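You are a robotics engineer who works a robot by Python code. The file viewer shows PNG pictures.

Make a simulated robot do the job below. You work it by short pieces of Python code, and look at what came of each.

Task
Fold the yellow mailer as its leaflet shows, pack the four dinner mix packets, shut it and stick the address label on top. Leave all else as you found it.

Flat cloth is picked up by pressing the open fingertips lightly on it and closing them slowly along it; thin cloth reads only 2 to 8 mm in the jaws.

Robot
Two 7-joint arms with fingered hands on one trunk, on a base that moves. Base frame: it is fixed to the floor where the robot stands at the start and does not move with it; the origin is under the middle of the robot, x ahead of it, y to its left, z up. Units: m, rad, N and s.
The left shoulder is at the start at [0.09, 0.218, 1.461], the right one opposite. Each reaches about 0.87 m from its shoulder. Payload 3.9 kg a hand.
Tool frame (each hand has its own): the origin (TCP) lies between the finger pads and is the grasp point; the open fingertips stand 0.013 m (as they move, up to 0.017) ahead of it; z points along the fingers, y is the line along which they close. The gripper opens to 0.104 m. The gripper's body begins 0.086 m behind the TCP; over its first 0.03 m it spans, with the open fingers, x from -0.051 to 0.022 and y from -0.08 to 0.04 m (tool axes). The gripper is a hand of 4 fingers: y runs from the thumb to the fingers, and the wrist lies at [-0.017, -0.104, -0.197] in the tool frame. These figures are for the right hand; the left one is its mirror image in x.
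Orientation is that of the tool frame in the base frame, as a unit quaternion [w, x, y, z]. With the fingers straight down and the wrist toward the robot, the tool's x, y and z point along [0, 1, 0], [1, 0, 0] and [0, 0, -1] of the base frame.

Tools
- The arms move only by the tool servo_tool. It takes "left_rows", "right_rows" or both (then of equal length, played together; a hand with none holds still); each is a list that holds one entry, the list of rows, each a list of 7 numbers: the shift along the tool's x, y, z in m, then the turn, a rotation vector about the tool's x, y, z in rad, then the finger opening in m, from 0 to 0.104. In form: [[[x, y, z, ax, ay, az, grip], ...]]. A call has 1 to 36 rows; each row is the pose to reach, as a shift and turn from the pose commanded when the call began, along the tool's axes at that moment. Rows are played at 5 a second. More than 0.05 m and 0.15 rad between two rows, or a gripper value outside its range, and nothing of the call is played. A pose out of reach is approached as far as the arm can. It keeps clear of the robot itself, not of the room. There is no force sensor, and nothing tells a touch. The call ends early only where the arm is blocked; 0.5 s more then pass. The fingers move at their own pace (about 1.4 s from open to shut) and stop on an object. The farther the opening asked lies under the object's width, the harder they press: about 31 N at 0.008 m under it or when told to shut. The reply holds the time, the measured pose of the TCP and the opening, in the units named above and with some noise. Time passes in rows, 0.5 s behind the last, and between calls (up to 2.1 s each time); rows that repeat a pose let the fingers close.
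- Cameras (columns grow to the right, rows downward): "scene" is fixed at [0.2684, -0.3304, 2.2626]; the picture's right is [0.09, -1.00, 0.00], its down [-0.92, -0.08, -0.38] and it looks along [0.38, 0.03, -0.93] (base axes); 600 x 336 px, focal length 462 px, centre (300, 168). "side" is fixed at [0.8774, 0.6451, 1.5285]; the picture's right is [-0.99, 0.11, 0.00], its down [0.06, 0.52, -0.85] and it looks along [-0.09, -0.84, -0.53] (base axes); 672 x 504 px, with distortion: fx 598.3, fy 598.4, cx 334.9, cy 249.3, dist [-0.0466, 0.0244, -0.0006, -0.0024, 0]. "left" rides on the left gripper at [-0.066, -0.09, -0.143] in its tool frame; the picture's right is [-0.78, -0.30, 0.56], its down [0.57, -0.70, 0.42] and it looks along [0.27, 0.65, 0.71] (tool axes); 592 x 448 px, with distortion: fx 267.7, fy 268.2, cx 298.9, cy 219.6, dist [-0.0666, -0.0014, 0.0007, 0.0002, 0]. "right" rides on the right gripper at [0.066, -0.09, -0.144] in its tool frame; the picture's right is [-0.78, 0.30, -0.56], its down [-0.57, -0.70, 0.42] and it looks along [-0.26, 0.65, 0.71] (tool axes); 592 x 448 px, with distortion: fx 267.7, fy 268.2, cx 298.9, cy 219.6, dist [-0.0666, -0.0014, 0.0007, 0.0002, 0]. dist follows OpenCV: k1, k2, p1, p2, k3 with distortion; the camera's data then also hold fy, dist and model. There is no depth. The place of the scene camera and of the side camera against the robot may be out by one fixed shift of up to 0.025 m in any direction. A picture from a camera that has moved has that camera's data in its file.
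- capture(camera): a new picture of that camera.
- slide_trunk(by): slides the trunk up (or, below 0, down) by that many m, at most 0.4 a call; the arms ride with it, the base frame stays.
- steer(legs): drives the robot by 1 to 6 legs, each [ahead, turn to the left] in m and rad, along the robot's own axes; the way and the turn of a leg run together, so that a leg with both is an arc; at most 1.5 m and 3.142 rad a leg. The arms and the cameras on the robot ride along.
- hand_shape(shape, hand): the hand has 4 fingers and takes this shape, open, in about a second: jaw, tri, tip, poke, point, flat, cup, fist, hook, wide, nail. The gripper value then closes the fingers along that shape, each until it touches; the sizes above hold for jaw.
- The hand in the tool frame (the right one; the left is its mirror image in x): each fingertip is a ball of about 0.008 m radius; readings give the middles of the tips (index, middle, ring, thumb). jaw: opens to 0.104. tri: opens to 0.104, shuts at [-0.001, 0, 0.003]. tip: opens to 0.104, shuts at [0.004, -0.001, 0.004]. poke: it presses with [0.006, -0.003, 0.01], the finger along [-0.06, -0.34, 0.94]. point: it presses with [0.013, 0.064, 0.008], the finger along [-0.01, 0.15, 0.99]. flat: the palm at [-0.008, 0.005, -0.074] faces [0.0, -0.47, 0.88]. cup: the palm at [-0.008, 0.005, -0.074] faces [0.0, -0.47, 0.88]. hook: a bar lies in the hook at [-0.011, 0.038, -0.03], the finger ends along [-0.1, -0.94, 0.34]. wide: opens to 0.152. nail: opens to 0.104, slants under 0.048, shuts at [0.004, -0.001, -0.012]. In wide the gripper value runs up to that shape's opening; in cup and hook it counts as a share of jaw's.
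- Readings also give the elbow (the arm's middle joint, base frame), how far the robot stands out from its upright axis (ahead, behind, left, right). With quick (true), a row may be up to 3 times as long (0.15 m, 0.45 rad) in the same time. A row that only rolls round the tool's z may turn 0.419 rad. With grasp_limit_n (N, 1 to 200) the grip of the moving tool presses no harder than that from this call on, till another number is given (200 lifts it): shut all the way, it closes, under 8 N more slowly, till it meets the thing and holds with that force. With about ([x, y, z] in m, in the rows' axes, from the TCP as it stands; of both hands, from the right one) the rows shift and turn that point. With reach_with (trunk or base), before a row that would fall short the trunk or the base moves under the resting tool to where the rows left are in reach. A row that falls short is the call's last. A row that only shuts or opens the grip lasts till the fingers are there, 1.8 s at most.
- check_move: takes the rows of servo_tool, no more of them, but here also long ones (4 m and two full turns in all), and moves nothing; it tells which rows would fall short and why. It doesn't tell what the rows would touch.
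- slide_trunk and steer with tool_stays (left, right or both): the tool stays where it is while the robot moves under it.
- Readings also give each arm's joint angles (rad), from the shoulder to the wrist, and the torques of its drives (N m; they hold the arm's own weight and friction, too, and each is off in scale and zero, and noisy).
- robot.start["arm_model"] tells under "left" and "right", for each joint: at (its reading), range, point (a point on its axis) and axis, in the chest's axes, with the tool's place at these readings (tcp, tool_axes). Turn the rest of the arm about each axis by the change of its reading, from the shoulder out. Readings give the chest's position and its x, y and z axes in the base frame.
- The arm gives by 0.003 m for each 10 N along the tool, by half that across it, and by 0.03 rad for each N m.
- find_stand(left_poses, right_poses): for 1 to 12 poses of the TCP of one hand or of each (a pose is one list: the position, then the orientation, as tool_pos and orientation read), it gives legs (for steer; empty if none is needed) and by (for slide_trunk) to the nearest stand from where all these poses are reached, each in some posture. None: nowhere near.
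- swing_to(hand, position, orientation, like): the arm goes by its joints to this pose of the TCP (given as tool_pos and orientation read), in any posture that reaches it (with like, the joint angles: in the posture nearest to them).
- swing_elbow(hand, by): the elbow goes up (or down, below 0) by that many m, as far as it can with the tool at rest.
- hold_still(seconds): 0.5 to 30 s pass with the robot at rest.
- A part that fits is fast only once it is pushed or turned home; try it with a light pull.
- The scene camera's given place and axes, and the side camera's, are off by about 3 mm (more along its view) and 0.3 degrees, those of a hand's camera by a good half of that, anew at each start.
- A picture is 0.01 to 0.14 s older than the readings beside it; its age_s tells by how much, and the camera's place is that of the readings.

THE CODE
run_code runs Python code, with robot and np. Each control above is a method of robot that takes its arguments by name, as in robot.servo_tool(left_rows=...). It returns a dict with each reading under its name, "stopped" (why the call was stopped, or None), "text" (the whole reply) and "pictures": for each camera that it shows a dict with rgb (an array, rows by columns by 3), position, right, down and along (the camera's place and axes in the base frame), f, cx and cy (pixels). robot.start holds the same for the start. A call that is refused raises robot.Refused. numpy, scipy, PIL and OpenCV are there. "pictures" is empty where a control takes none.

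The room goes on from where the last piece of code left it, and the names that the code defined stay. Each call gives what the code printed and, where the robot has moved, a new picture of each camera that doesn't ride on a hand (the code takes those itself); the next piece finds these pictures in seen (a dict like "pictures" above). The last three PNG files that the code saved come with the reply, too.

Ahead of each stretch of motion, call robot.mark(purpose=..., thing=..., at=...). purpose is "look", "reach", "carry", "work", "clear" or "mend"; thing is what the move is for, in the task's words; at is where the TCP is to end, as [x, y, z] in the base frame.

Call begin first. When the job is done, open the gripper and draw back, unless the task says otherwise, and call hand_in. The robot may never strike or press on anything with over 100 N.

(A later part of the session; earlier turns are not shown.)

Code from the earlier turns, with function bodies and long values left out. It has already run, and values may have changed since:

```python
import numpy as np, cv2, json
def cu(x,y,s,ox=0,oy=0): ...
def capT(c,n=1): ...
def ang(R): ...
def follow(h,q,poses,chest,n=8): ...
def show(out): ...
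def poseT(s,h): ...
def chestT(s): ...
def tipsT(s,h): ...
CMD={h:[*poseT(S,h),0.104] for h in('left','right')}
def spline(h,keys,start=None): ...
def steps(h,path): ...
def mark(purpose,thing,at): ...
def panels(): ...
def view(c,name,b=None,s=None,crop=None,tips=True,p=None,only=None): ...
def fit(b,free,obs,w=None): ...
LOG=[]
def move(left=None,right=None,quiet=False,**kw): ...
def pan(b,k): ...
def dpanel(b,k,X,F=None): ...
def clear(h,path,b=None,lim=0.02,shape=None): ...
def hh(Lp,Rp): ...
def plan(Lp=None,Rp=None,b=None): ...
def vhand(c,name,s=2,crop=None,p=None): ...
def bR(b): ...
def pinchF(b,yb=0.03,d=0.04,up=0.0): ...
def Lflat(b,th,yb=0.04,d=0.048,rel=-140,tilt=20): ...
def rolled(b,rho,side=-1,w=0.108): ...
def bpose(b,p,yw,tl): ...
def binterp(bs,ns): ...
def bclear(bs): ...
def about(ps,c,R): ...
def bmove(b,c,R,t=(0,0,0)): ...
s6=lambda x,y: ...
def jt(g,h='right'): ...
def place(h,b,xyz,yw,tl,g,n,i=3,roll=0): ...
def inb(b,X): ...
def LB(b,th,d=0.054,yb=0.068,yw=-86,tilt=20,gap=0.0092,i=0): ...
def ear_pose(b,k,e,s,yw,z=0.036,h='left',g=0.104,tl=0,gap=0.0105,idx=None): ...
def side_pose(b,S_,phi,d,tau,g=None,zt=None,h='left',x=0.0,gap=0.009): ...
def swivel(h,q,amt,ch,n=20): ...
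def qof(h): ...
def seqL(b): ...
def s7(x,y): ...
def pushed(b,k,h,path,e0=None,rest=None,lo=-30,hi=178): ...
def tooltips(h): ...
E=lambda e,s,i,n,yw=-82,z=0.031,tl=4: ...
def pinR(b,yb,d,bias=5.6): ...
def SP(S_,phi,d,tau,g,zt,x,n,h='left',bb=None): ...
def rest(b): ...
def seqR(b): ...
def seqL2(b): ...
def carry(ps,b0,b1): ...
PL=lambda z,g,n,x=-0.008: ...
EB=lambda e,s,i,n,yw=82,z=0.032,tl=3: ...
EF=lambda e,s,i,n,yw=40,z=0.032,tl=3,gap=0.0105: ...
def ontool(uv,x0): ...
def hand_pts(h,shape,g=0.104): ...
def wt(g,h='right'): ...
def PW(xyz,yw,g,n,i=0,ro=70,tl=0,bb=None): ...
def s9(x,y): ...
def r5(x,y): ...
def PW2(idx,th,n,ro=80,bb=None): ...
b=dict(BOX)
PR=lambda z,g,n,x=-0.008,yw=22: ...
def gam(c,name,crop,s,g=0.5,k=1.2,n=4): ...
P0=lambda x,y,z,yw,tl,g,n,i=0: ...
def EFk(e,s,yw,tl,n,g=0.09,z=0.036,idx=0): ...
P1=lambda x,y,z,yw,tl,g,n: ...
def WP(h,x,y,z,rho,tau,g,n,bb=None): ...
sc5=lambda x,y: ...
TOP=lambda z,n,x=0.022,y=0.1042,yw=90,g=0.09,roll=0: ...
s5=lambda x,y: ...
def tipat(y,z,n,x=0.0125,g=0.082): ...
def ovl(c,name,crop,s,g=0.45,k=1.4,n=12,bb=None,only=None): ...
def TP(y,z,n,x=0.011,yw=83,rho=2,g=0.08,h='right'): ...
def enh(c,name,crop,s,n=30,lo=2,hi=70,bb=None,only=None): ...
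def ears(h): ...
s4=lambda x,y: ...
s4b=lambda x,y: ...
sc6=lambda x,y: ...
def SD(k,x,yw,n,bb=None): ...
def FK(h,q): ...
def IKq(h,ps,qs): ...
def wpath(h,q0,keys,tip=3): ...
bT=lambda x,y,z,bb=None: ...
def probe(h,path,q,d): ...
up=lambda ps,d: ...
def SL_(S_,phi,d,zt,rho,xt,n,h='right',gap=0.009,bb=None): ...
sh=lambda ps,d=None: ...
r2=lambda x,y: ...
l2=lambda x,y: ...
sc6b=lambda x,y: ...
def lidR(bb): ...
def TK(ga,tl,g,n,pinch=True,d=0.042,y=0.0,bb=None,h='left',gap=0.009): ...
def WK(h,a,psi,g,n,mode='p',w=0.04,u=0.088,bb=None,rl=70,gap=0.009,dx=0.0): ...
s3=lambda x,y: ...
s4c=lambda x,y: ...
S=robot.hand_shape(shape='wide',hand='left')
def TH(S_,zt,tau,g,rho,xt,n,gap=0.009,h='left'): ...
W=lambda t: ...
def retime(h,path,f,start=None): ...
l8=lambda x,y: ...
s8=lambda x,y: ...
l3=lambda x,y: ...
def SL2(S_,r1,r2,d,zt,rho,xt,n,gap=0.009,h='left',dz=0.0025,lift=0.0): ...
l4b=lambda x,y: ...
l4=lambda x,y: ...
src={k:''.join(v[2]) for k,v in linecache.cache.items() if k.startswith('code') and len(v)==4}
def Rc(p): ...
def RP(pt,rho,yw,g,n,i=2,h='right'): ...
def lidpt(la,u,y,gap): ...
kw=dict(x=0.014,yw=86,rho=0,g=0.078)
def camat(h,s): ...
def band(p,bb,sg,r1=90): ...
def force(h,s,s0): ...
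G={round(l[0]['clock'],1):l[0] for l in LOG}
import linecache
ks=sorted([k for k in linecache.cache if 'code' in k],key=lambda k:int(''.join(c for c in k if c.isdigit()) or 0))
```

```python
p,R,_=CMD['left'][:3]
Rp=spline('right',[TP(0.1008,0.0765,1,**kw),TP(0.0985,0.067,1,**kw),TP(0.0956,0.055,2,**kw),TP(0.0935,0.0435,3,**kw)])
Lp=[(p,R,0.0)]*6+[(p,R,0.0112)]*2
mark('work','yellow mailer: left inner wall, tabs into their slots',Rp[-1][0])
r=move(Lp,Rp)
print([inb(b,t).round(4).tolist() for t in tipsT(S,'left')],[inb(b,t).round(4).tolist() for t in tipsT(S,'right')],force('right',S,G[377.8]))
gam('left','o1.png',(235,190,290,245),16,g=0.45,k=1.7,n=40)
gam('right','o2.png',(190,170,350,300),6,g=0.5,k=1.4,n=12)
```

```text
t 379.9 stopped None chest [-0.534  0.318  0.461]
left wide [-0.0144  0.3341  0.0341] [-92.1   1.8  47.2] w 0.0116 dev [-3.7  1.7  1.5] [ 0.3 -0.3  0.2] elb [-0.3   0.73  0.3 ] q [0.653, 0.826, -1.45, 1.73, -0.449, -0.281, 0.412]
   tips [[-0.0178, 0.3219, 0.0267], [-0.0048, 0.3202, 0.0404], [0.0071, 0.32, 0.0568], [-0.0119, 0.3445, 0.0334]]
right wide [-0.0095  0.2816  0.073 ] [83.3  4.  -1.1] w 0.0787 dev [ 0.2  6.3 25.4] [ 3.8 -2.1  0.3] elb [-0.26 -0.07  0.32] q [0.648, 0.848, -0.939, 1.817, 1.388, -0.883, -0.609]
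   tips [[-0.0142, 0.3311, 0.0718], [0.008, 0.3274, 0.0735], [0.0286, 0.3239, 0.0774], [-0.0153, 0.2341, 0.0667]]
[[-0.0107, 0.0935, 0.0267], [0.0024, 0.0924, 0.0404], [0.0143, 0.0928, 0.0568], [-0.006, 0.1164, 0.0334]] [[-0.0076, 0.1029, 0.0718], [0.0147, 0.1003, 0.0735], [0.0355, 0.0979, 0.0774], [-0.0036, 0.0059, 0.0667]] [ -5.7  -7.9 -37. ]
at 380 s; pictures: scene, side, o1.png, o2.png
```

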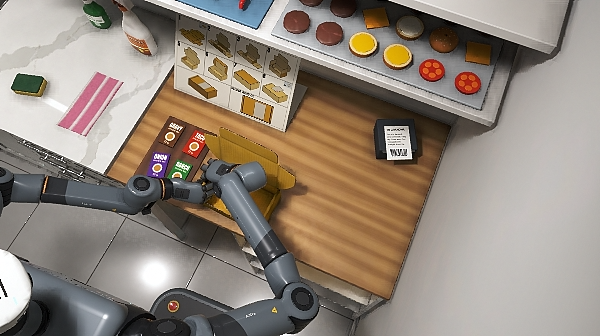

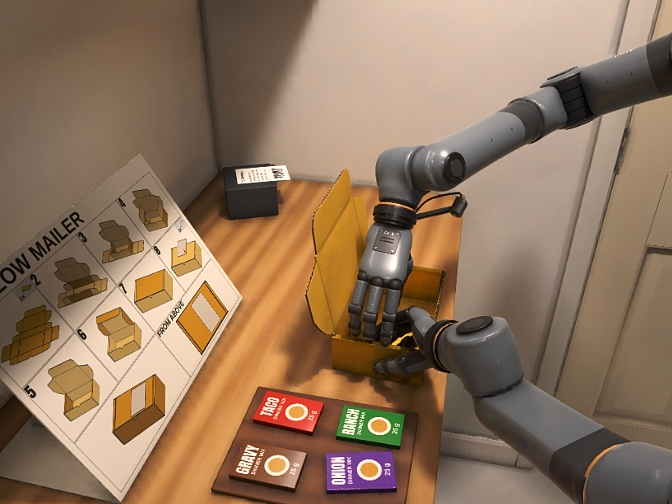

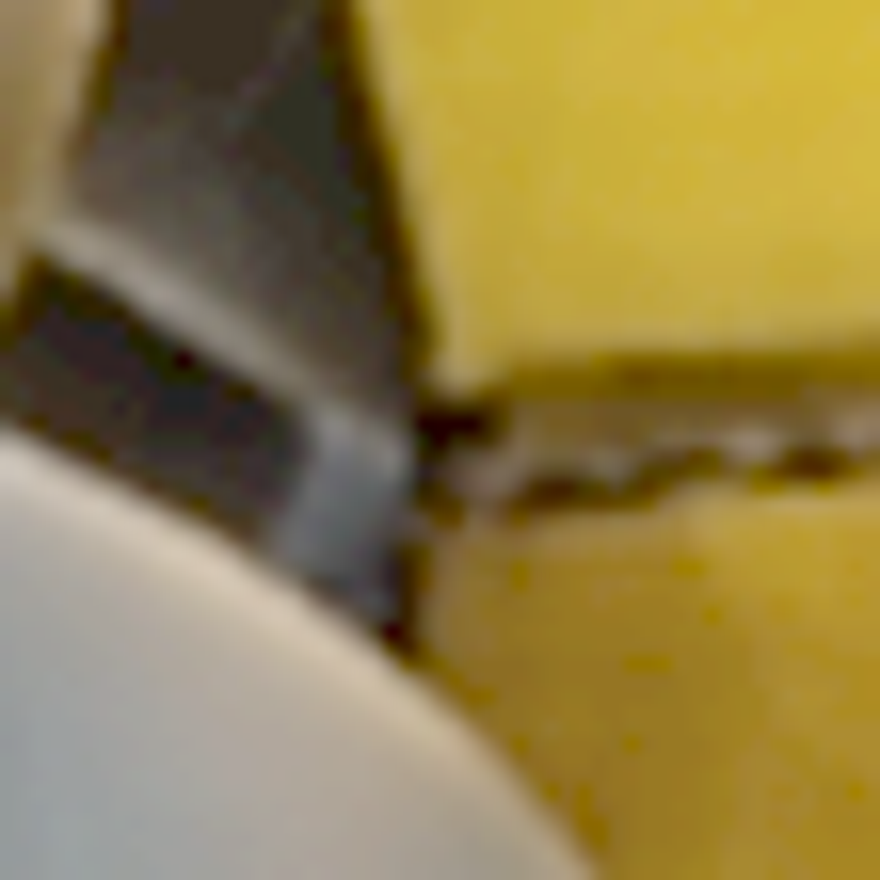

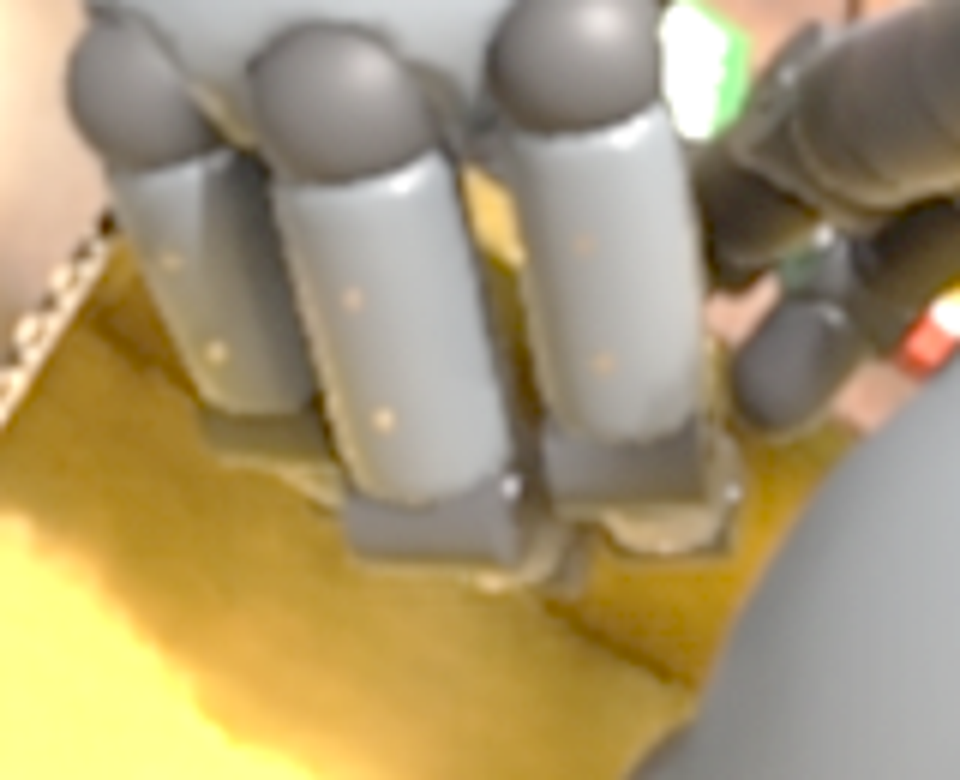

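```python
Lp=[(p,R,0.0)]*3+[(p,R,0.0155)]*5
Rp=[CMD['right'][:3]]*3+spline('right',[TP(0.0975,0.064,3,**kw),TP(0.1012,0.080,2,**kw)])
r=move(Lp,Rp)
print([inb(b,t).round(4).tolist() for t in tipsT(S,'left')],[inb(b,t).round(4).tolist() for t in tipsT(S,'right')],force('right',S,G[377.8]))
gam('left','o1.png',(235,190,290,245),16,g=0.45,k=1.7,n=40)
gam('right','o2.png',(190,170,350,300),6,g=0.5,k=1.4,n=12)
gam('side','o3.png',(315,315,375,385),14,g=0.6,k=1.3,n=20)
```

```text
t 382.2 stopped None chest [-0.529  0.319  0.462]
left wide [-0.0116  0.3335  0.0326] [-92.1   2.   47.2] w 0.0167 dev [-0.9  1.1  0. ] [ 0.1 -0.3  0.1] elb [-0.3   0.73  0.3 ] q [0.649, 0.829, -1.449, 1.737, -0.452, -0.283, 0.412]
   tips [[-0.015, 0.3187, 0.0255], [-0.002, 0.3195, 0.039], [0.0101, 0.3176, 0.0549], [-0.0103, 0.3443, 0.0325]]
right wide [-0.0112  0.2831  0.0848] [83.1 -0.2  0.5] w 0.0789 dev [-1.9  0.1  0.7] [-0.2  0.1  0.1] elb [-0.25 -0.08  0.33] q [0.709, 0.859, -0.97, 1.848, 1.36, -0.953, -0.503]
   tips [[-0.0164, 0.3309, 0.0811], [0.005, 0.3273, 0.0793], [0.0272, 0.3254, 0.0848], [-0.0172, 0.2353, 0.0821]]
[[-0.0077, 0.0904, 0.0255], [0.0052, 0.0919, 0.039], [0.0174, 0.0907, 0.0549], [-0.0044, 0.1162, 0.0325]] [[-0.0098, 0.1026, 0.0811], [0.0118, 0.1001, 0.0793], [0.034, 0.0993, 0.0848], [-0.0056, 0.007, 0.0821]] [ 0.3 -0.3 -0.3]
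at 382 s; pictures: scene, side, o1.png, o2.png, o3.png
```

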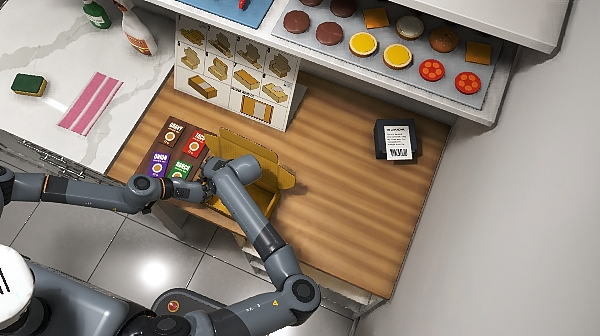

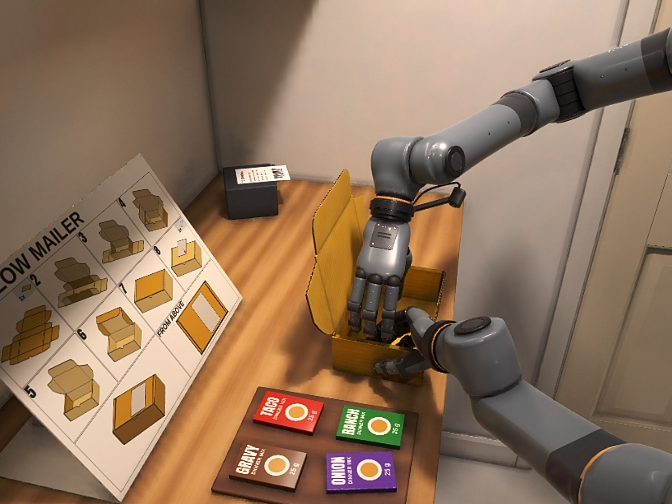

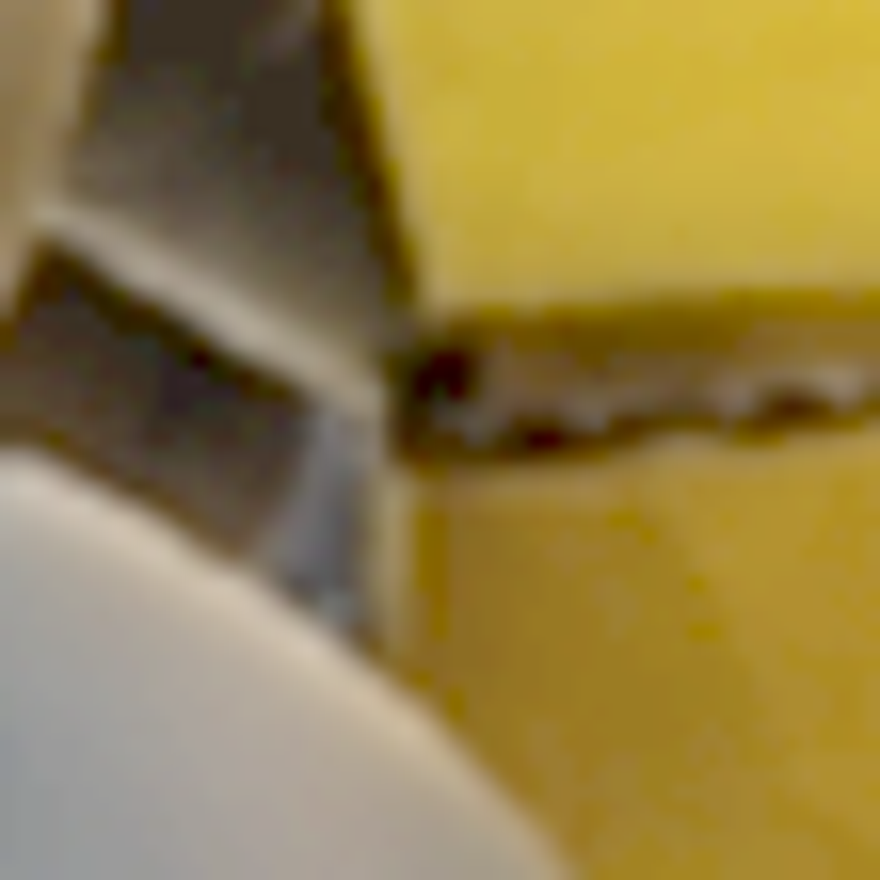

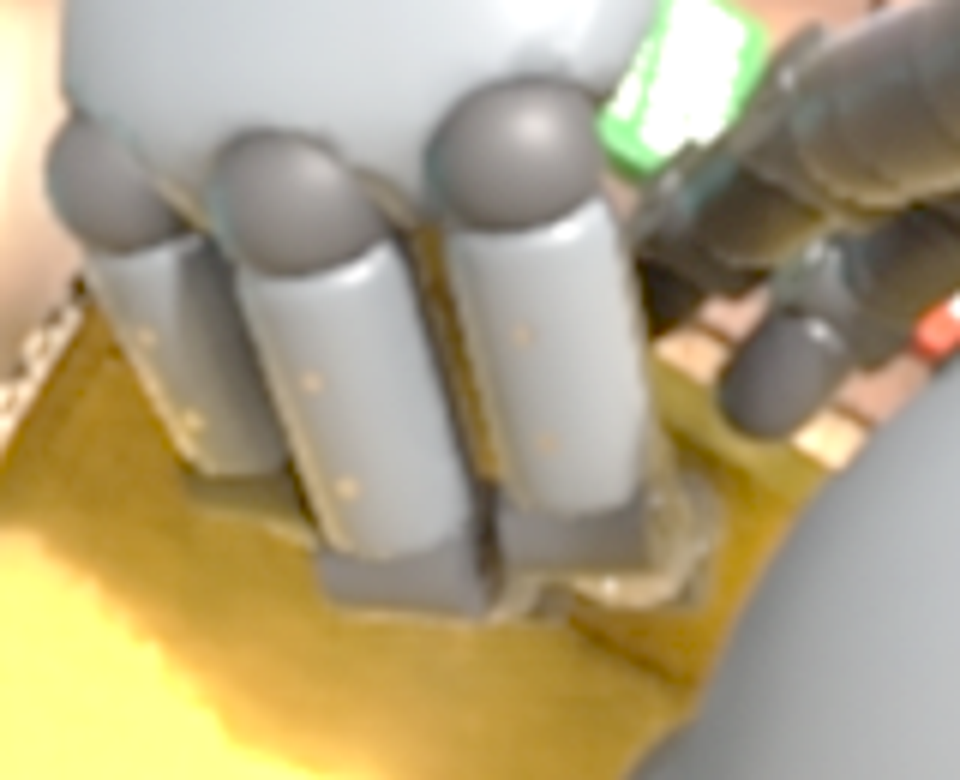

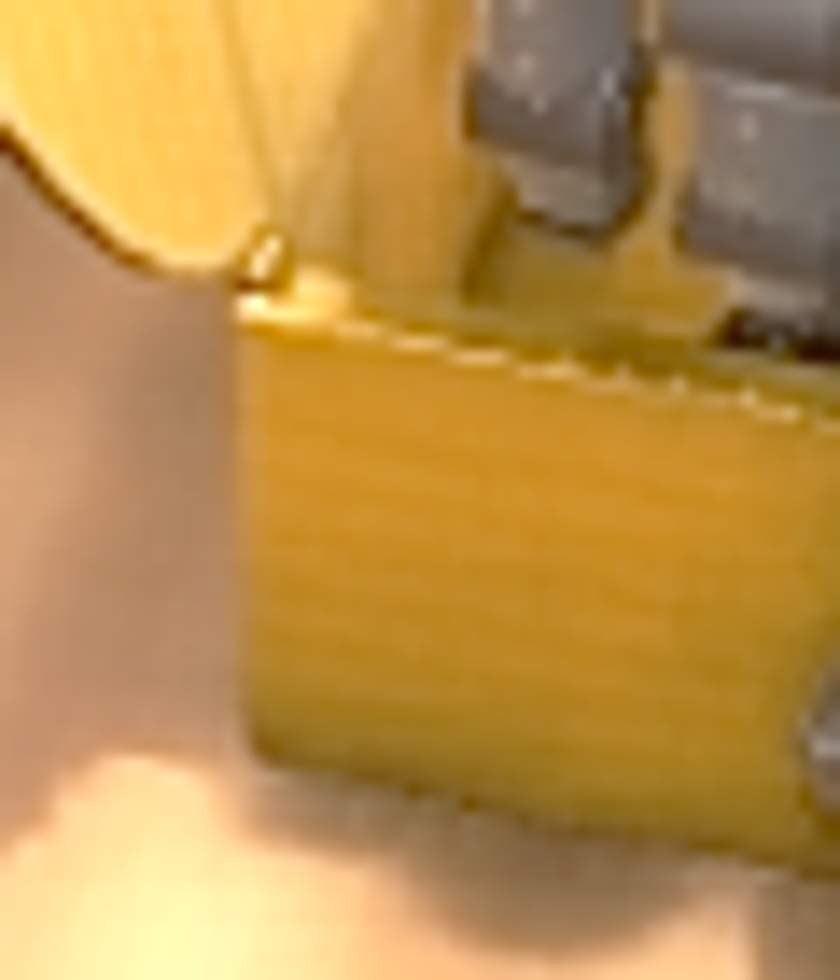

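```python
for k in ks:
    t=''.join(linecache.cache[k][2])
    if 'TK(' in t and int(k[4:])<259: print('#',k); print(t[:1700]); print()
for r_,c_ in LOG:
    if 333<r_['clock']<349:
        pr,Rr=poseT(r_,'left'); print(round(r_['clock'],1),r_['stopped'],pr.round(3),ang(Rr),r_['left_width'],c_['left'][2],tipsT(r_,'left').round(3).tolist())
```

```text
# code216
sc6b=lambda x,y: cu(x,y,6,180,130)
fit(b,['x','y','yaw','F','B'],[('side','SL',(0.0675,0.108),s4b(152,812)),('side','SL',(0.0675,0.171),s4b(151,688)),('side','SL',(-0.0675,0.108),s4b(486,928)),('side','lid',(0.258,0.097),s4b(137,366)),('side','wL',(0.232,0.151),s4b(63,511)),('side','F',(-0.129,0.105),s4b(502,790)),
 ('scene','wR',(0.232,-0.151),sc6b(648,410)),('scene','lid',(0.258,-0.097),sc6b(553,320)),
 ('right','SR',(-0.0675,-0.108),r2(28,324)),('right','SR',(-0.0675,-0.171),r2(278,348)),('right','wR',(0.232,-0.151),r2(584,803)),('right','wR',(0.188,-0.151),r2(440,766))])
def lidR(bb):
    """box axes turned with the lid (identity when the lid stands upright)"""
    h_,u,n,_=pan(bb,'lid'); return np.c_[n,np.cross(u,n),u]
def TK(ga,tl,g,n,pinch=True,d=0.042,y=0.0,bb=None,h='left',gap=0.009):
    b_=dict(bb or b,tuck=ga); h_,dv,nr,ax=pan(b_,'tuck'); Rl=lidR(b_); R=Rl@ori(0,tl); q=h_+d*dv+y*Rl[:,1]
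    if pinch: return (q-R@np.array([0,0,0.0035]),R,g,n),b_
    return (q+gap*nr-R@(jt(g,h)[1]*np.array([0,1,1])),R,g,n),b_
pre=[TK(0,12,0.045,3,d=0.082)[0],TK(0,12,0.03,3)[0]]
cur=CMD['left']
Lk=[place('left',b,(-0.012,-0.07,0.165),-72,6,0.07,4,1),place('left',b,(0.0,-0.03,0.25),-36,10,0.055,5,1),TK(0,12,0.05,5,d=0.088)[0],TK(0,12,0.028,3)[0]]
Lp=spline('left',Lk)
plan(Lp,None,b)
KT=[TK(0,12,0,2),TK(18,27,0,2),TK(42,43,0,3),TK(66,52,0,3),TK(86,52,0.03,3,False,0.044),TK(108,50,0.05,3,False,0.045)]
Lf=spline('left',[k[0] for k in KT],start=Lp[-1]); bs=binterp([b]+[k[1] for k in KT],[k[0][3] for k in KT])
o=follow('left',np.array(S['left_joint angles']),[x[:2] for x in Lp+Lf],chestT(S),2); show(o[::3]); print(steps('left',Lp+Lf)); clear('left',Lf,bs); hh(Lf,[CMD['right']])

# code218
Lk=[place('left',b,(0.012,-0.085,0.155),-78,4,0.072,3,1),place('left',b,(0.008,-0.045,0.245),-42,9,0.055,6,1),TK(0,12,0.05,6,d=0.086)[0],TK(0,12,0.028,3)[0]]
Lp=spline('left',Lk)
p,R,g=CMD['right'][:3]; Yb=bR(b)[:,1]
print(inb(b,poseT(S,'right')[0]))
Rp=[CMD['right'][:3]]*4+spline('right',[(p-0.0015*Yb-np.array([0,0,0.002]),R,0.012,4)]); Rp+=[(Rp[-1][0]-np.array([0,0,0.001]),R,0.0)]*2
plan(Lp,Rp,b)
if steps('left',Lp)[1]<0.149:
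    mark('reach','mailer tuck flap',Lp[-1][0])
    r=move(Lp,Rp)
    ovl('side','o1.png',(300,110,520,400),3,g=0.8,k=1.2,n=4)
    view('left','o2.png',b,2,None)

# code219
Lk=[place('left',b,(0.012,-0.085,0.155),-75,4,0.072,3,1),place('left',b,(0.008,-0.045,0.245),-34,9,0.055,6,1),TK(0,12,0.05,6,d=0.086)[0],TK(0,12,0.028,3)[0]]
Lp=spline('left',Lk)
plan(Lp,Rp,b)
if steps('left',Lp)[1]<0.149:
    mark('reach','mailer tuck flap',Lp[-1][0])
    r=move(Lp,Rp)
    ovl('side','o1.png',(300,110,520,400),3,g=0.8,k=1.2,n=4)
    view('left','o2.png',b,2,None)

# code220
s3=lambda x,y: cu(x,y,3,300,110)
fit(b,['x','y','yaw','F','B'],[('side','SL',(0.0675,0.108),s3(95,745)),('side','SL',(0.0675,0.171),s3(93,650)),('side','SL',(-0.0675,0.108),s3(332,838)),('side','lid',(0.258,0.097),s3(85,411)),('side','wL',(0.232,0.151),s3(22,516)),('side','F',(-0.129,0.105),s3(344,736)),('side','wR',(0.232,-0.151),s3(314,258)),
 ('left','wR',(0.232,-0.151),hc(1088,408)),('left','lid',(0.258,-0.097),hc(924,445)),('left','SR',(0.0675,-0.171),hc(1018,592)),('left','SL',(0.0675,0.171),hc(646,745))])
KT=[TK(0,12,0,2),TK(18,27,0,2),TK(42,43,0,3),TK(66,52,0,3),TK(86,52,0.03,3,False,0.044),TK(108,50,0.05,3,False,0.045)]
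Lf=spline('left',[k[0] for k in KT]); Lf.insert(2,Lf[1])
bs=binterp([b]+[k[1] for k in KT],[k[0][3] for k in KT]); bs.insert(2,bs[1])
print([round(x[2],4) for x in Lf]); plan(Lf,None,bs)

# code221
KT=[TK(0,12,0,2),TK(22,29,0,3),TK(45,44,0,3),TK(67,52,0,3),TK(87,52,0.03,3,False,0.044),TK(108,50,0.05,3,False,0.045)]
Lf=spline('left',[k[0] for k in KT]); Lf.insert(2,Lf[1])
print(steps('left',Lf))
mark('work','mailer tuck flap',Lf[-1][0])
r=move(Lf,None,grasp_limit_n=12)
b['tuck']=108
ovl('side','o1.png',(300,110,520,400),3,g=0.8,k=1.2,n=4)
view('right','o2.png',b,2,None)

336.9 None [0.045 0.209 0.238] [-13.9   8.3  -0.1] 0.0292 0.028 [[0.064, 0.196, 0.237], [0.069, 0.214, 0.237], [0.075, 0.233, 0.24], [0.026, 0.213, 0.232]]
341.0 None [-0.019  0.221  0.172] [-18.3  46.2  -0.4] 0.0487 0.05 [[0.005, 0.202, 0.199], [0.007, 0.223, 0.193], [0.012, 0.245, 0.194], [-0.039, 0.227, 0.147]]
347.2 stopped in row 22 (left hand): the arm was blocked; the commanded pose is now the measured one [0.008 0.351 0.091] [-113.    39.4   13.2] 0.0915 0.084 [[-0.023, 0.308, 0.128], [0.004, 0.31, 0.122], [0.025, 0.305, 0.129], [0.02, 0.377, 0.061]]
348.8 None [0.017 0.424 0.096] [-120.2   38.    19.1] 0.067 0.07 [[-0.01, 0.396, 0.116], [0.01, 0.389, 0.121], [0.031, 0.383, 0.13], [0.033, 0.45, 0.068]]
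at 382 s; pictures: none, as the robot has not moved
```

```python
print(panels()['wL'][3]); print(panels()['tuck'][3]); print(panels()['lid'][3])
ovl('side','o1.png',(290,150,470,400),4,g=0.8,k=1.2,n=6)
ovl('scene','o2.png',(180,110,320,245),7,g=0.8,k=1.2,n=6)
gam('scene','o3.png',(180,110,320,245),7,g=0.8,k=1.2,n=6)
```

```text
[(0.132, 0.097), (0.138, 0.113), (0.152, 0.13), (0.17, 0.143), (0.188, 0.151), (0.232, 0.151), (0.251, 0.097)]
[(0.258, -0.094), (0.3, -0.092), (0.311, -0.087), (0.316, -0.076), (0.316, 0.076), (0.311, 0.087), (0.3, 0.092), (0.258, 0.094)]
[(0.129, -0.097), (0.258, -0.097), (0.258, 0.097), (0.129, 0.097)]
at 382 s; pictures: o1.png, o2.png, o3.png
```

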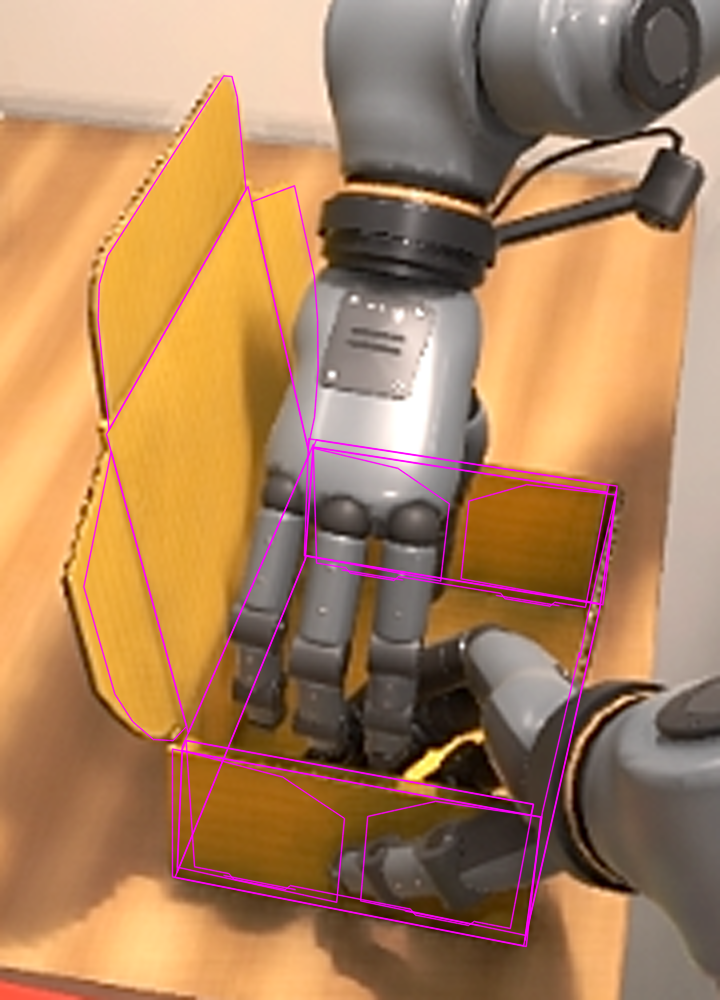

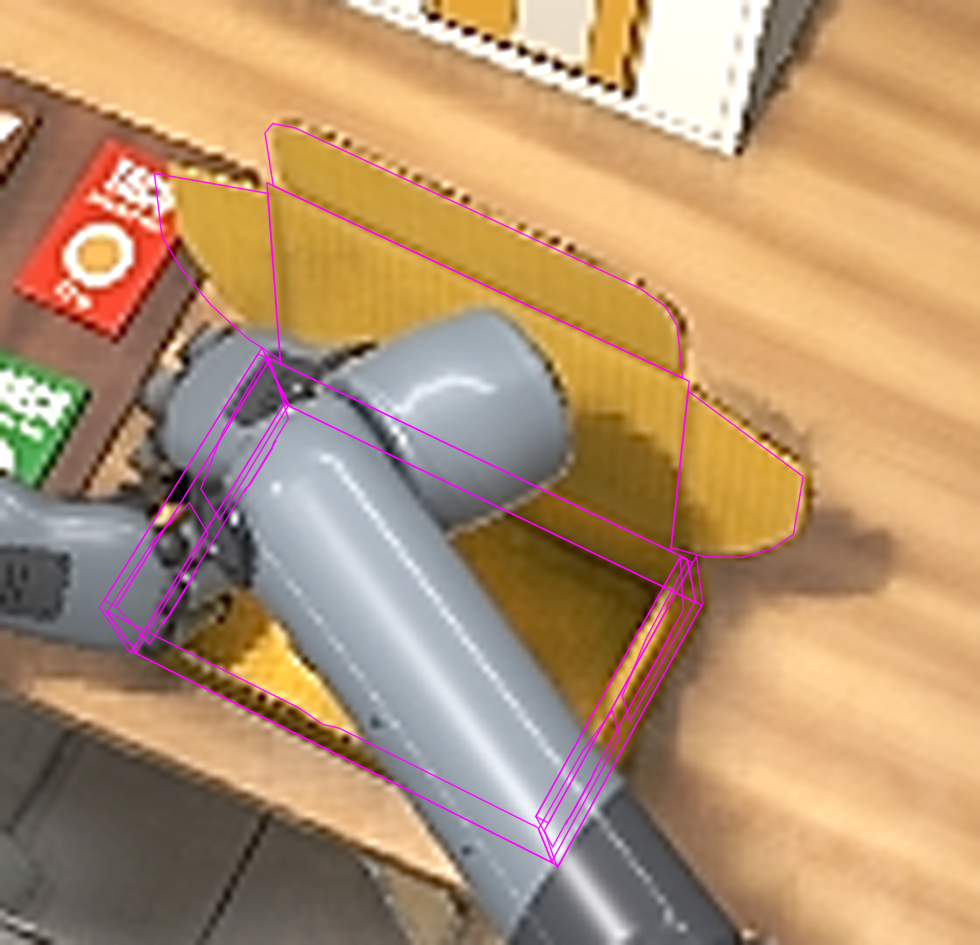

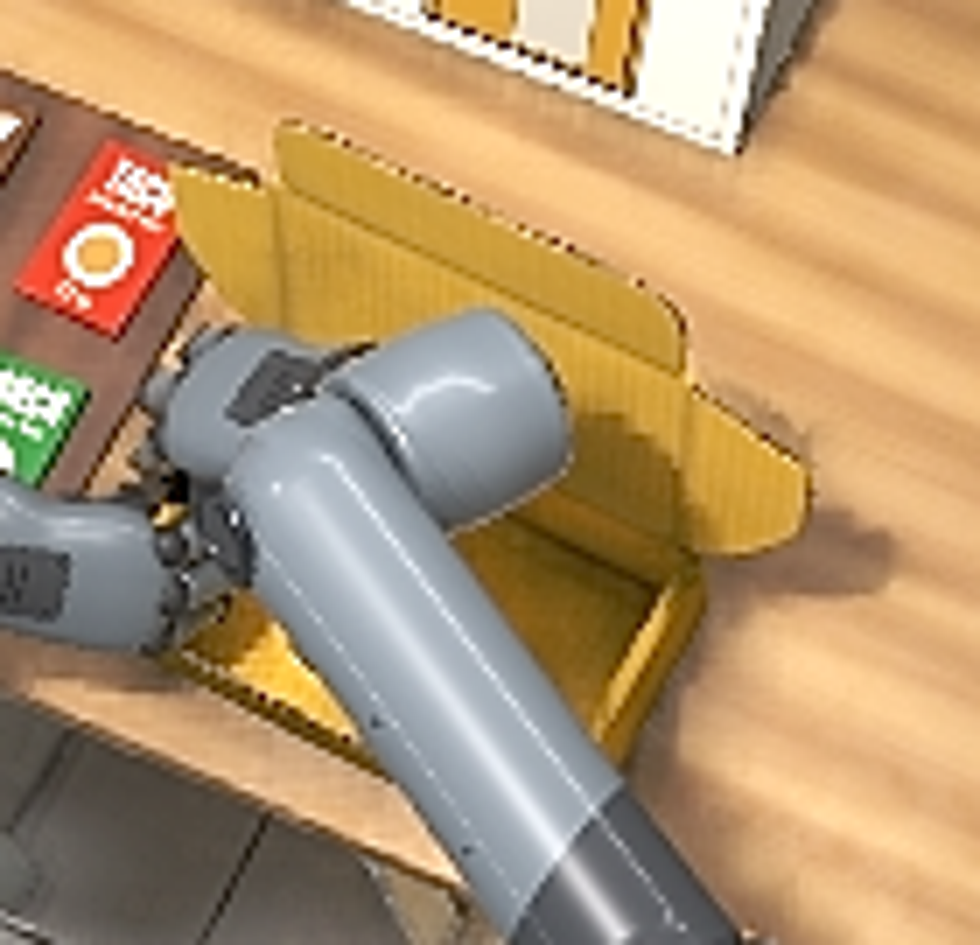

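```python
s4d=lambda x,y: cu(x,y,4,290,150); sc7=lambda x,y: cu(x,y,7,180,110)
fit(b,['x','y','yaw','B','lid','tuck','wL','wR'],[('side','SL',(0.0675,0.171),s4d(169,748)),('side','SL',(0.0675,0.108),s4d(172,875)),('side','lid',(0.258,0.097),s4d(104,428)),('side','lid',(0.258,-0.097),s4d(250,188)),('side','wL',(0.232,0.151),s4d(65,578)),('side','tuck',(0.316,-0.076),s4d(218,75)),('side','tuck',(0.316,0.076),s4d(98,254)),('side','SR',(-0.0675,-0.171),s4d(620,486)),
 ('scene','wR',(0.232,-0.151),sc7(807,472)),('scene','lid',(0.258,-0.097),sc7(690,378)),('scene','lid',(0.258,0.097),sc7(272,184)),('scene','wL',(0.232,0.151),sc7(167,165)),('scene','tuck',(0.316,0.076),sc7(300,122))])
cp,cR=chestT(S)
TR=lambda ga,tl,g,n,la=-17,d=0.042,y=-0.005: TK(ga,tl,g,n,True,d,y,dict(b,lid=la),'right')
t0=b['tuck']; l0=b['lid']
pre=[place('right',b,(-0.008,0.062,0.135),78,2,0.07,3,None),place('right',b,(0.015,0.035,0.225),42,5,0.058,5,None),place('right',b,(0.062,0.008,0.285),10,8,0.05,5,None),TR(t0,22,0.044,3,l0,0.083)[0],TR(t0,22,0.026,3,l0)[0]]
Rp0=spline('right',pre)
KT=[TR(t0,22,0.0,2,l0),TR(25,38,0,3,-15),TR(50,58,0,3,-16),TR(76,75,0,3,-18),TR(102,88,0,3,-19)]
Rp1=spline('right',[k[0] for k in KT],start=Rp0[-1]); bs=binterp([b]+[k[1] for k in KT],[k[0][3] for k in KT])
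plan(None,Rp0+Rp1,[b]*len(Rp0)+bs); clear('right',Rp0[:-2],b)
show(follow('right',np.array(S['right_joint angles']),[x[:2] for x in Rp0+Rp1],chestT(S),2)[::2])
```

```text
{'x': -0.0123, 'y': 0.2277, 'yaw': -3.5, 'B': 90.3, 'lid': -13.1, 'tuck': 5.0, 'wL': -2.3, 'wR': -2.2} res [0.5 0.3 0.7 0.9 1.3 0.4 0.4 0.1 0.1 0.7 0.4 0.4 0.3]
right n 33 steps [0.021 0.144]
  err 0.000 ymin -0.11 marg 0.25
  q [ 0.41  0.8  -1.19  1.72 -1.29 -1.32  2.1 ] err 0.000 elb [-0.32 -0.08  0.27] wr [-0.17  0.22  0.16] ymin -0.08 marg 0.69 j6
every row is in reach
right 
  right near: SL 16mm(itip@0), rL 15mm(mtip@0), IL 15mm(mtip@0), tuck -3mm(rtip@21)
  hand-hand (np.float64(0.016), 'rmcp', 'itip', 1)
  right near: SL 16mm(itip@0), rL 15mm(mtip@0), IL 15mm(mtip@0), tuck 17mm(ttip@16)
  q [ 0.7   0.87 -0.96  1.87  1.35 -0.94 -0.46] err 0.000 elb [-0.25 -0.08  0.33] wr [-0.01  0.18  0.29] ymin -0.08 marg 0.64 j4
  q [ 0.68  0.93 -0.91  2.01  1.24 -0.93 -0.23] err 0.000 elb [-0.26 -0.09  0.34] wr [-0.03  0.18  0.33] ymin -0.09 marg 0.50 j4
  q [ 0.65  0.98 -0.86  2.13  1.07 -0.95  0.09] err 0.000 elb [-0.27 -0.1   0.35] wr [-0.05  0.17  0.36] ymin -0.10 marg 0.38 j4
  q [ 0.61  1.01 -0.79  2.22  0.86 -1.04  0.45] err 0.000 elb [-0.28 -0.11  0.35] wr [-0.07  0.17  0.4 ] ymin -0.11 marg 0.30 j4
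  q [ 0.62  0.99 -0.76  2.26  0.7  -1.18  0.73] err 0.000 elb [-0.27 -0.11  0.34] wr [-0.08  0.18  0.43] ymin -0.11 marg 0.25 j4
  q [ 0.67  0.95 -0.74  2.25  0.6  -1.36  0.95] err 0.000 elb [-0.26 -0.1   0.35] wr [-0.09  0.19  0.45] ymin -0.10 marg 0.26 j4
  q [ 0.73  0.91 -0.75  2.2   0.52 -1.48  1.09] err 0.000 elb [-0.25 -0.08  0.35] wr [-0.08  0.2   0.47] ymin -0.09 marg 0.31 j4
  q [ 0.77  0.86 -0.79  2.08  0.45 -1.51  1.17] err 0.000 elb [-0.23 -0.07  0.35] wr [-0.05  0.21  0.46] ymin -0.07 marg 0.44 j4
  q [ 0.76  0.84 -0.81  2.04  0.41 -1.48  1.19] err 0.000 elb [-0.24 -0.07  0.34] wr [-0.04  0.21  0.44] ymin -0.07 marg 0.47 j4
  q [ 0.71  0.84 -0.85  2.03  0.35 -1.44  1.22] err 0.000 elb [-0.24 -0.07  0.33] wr [-0.05  0.21  0.41] ymin -0.07 marg 0.48 j4
  q [ 0.71  0.84 -0.85  2.03  0.35 -1.44  1.22] err 0.000 elb [-0.24 -0.07  0.33] wr [-0.05  0.21  0.41] ymin -0.07 marg 0.48 j4
  q [ 0.65  0.87 -0.89  2.08  0.14 -1.38  1.3 ] err 0.000 elb [-0.26 -0.08  0.32] wr [-0.08  0.21  0.39] ymin -0.08 marg 0.43 j4
  q [ 0.55  0.89 -0.97  2.11 -0.2  -1.3   1.43] err 0.000 elb [-0.28 -0.09  0.31] wr [-0.12  0.21  0.35] ymin -0.09 marg 0.40 j4
  q [ 0.46  0.89 -1.04  2.07 -0.58 -1.24  1.61] err 0.000 elb [-0.3  -0.09  0.29] wr [-0.15  0.21  0.3 ] ymin -0.09 marg 0.45 j4
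  q [ 0.42  0.87 -1.1   1.97 -0.88 -1.23  1.79] err 0.000 elb [-0.32 -0.09  0.28] wr [-0.16  0.22  0.25] ymin -0.09 marg 0.54 j4
  q [ 0.41  0.84 -1.15  1.84 -1.14 -1.26  1.97] err 0.000 elb [-0.32 -0.08  0.28] wr [-0.17  0.22  0.2 ] ymin -0.09 marg 0.68 j4
  q [ 0.41  0.8  -1.19  1.72 -1.29 -1.32  2.1 ] err 0.000 elb [-0.32 -0.08  0.27] wr [-0.17  0.22  0.16] ymin -0.08 marg 0.69 j6
at 382 s; pictures: scene, side
```

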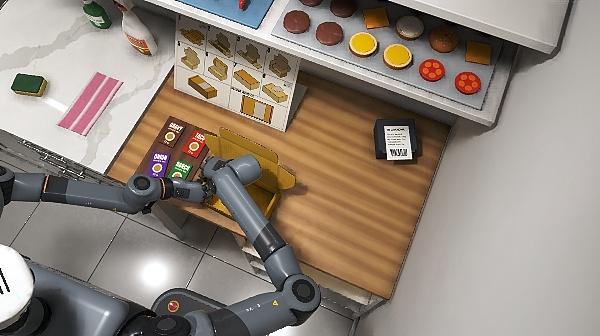

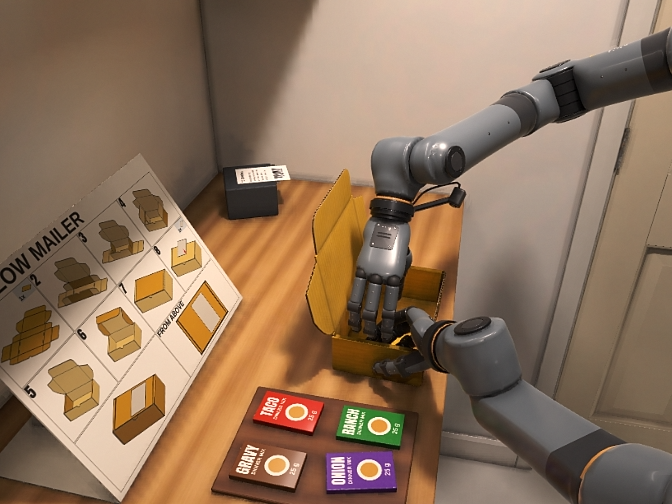

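```python
pre=[place('right',b,(-0.008,0.060,0.138),78,2,0.07,3,None),place('right',b,(0.015,0.035,0.225),42,5,0.058,5,None),place('right',b,(0.062,0.008,0.285),10,6,0.05,5,None),TR(t0,17,0.044,3,l0,0.083)[0],TR(t0,17,0.022,3,l0,0.041)[0]]
Rp0=spline('right',pre)
KT=[TR(t0,17,0.0,2,l0,0.041),TR(25,38,0,3,-14,0.041),TR(50,59,0,3,-15,0.041),TR(76,77,0,3,-17,0.041),TR(101,94,0,3,-18,0.041)]
Rp1=spline('right',[k[0] for k in KT],start=Rp0[-1]); Rp1.insert(2,Rp1[1])
print(steps('right',Rp0+Rp1)); clear('right',Rp0[:-2],b)
p,R,_=CMD['left'][:3]
Lp=[(p,R,0.0)]
assert steps('right',Rp0+Rp1)[1]<0.149
mark('work','yellow mailer: tuck flap',Rp1[-1][0])
r=move(Lp,Rp0+Rp1,grasp_limit_n=31)
bt=KT[-1][1]
ovl('side','o1.png',(290,130,490,400),4,g=0.8,k=1.2,n=6,bb=bt)
view('left','o2.png',bt,2)
```

```text
(np.float64(0.022418823718962796), 0.14366026508374838)
  right near: SL 17mm(itip@0), rL 16mm(mtip@0), IL 16mm(mtip@0), tuck 18mm(ttip@16)
t 390.4 stopped None chest [-0.529  0.319  0.462]
left wide [-0.0119  0.3334  0.0321] [-92.1   2.   47.2] w 0.0066 dev [-1.2  1.  -0.5] [ 0.1 -0.3  0.1] elb [-0.3   0.73  0.31] q [0.648, 0.827, -1.449, 1.735, -0.454, -0.281, 0.412]
   tips [[-0.0149, 0.3242, 0.0235], [-0.0029, 0.3238, 0.0385], [0.0077, 0.3221, 0.0539], [-0.0101, 0.3442, 0.0295]]
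right wide [0.0468 0.2196 0.1957] [-1.3 76.6 -2. ] w 0.0023 dev [-1.8  0.6  2.7] [-0.5 -0.3  0.3] elb [-0.31 -0.07  0.26] q [0.431, 0.78, -1.222, 1.634, -1.414, -1.388, 2.178]
   tips [[0.0508, 0.2265, 0.2012], [0.051, 0.2078, 0.201], [0.0461, 0.1897, 0.2014], [0.0464, 0.2196, 0.1875]]
at 390 s; pictures: scene, side, o1.png, o2.png
```

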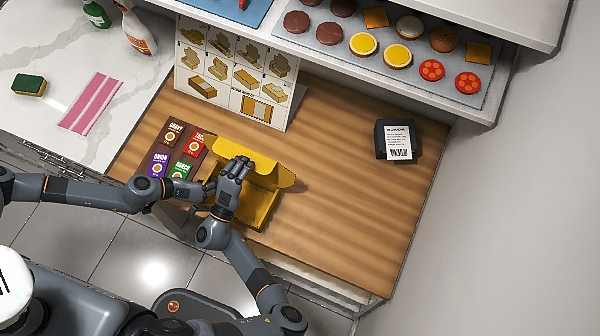

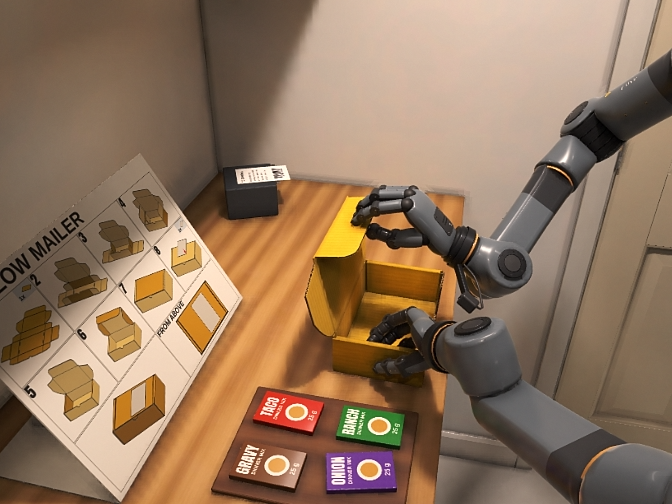

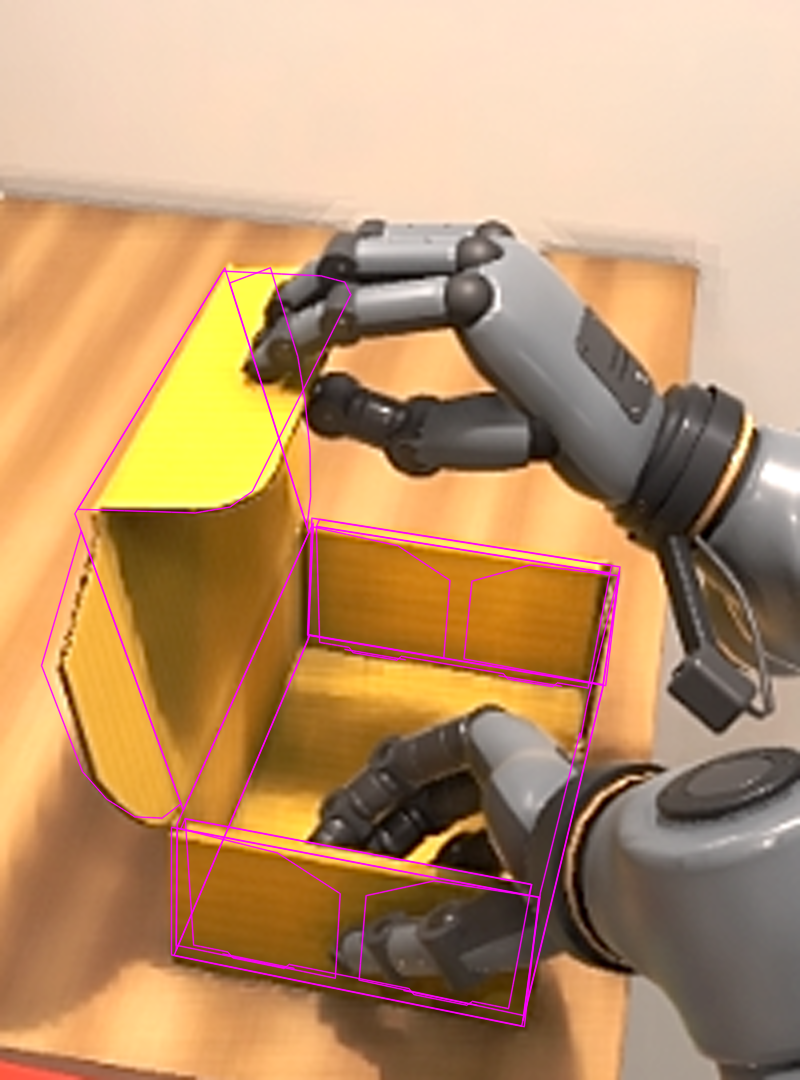

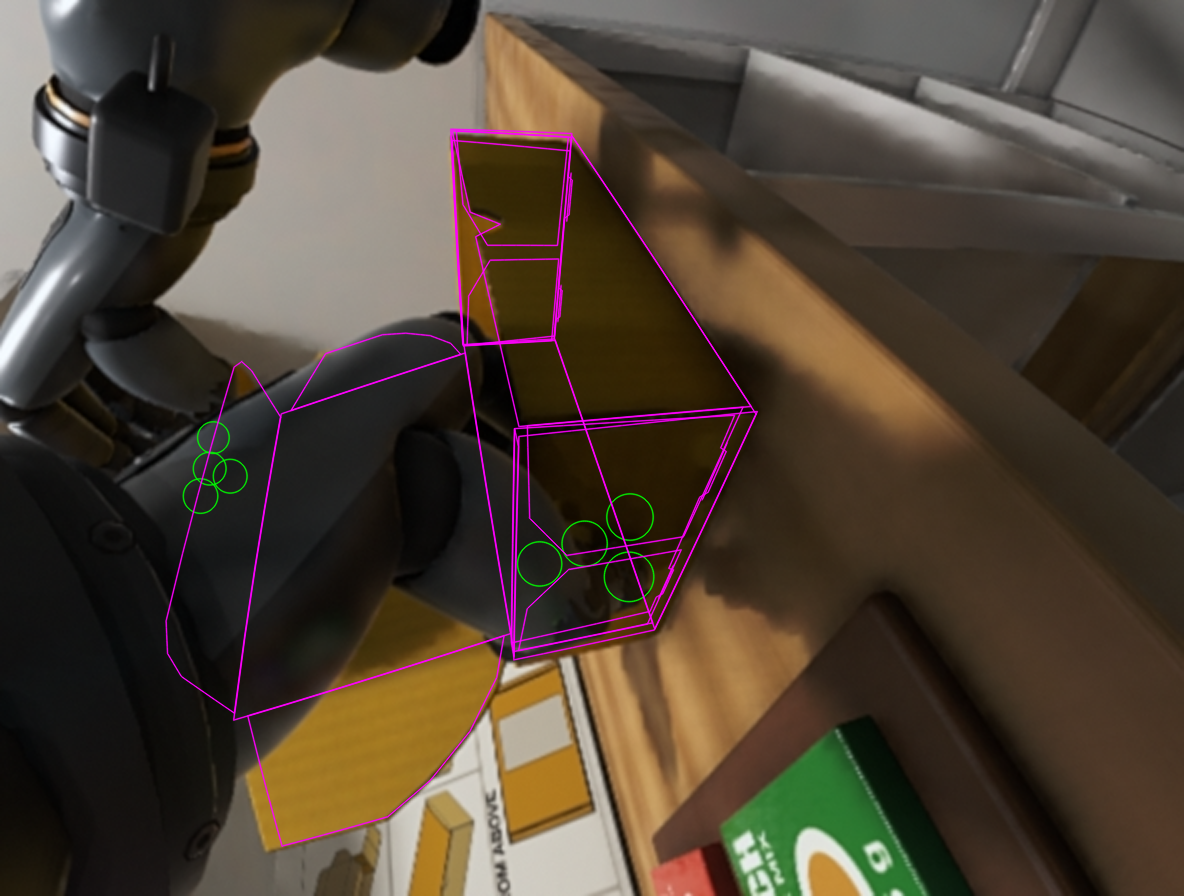

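```python
gam('left','o1.png',(235,190,290,245),16,g=0.45,k=1.7,n=40)
s4e=lambda x,y: cu(x,y,4,290,130)
bt=dict(b,tuck=100,lid=-15)
capT('scene')
fit(bt,['x','y','yaw','lid','tuck'],[('side','SL',(0.0675,0.171),s4e(171,829)),('side','SL',(0.0675,0.108),s4e(174,955)),('side','lid',(0.258,0.097),s4e(95,513)),('side','lid',(0.258,-0.097),s4e(229,266)),('side','wL',(0.232,0.151),s4e(61,664)),('side','tuck',(0.311,0.087),s4e(250,504)),('side','tuck',(0.316,0.076),s4e(270,488)),('side','SR',(-0.0675,-0.171),s4e(617,568))])
ovl('side','o2.png',(290,130,490,400),4,g=0.8,k=1.2,n=6,bb=bt)
ovl('scene','o3.png',(180,110,320,245),7,g=0.8,k=1.2,n=6,bb=bt)
print(force('right',S,S))
```

```text
{'x': -0.0119, 'y': 0.2271, 'yaw': -2.7, 'lid': -15.1, 'tuck': 97.5} res [0.6 0.2 0.4 1.2 0.6 0.2 0.3 1.1]
[0. 0. 0.]
at 390 s; pictures: o1.png, o2.png, o3.png
```

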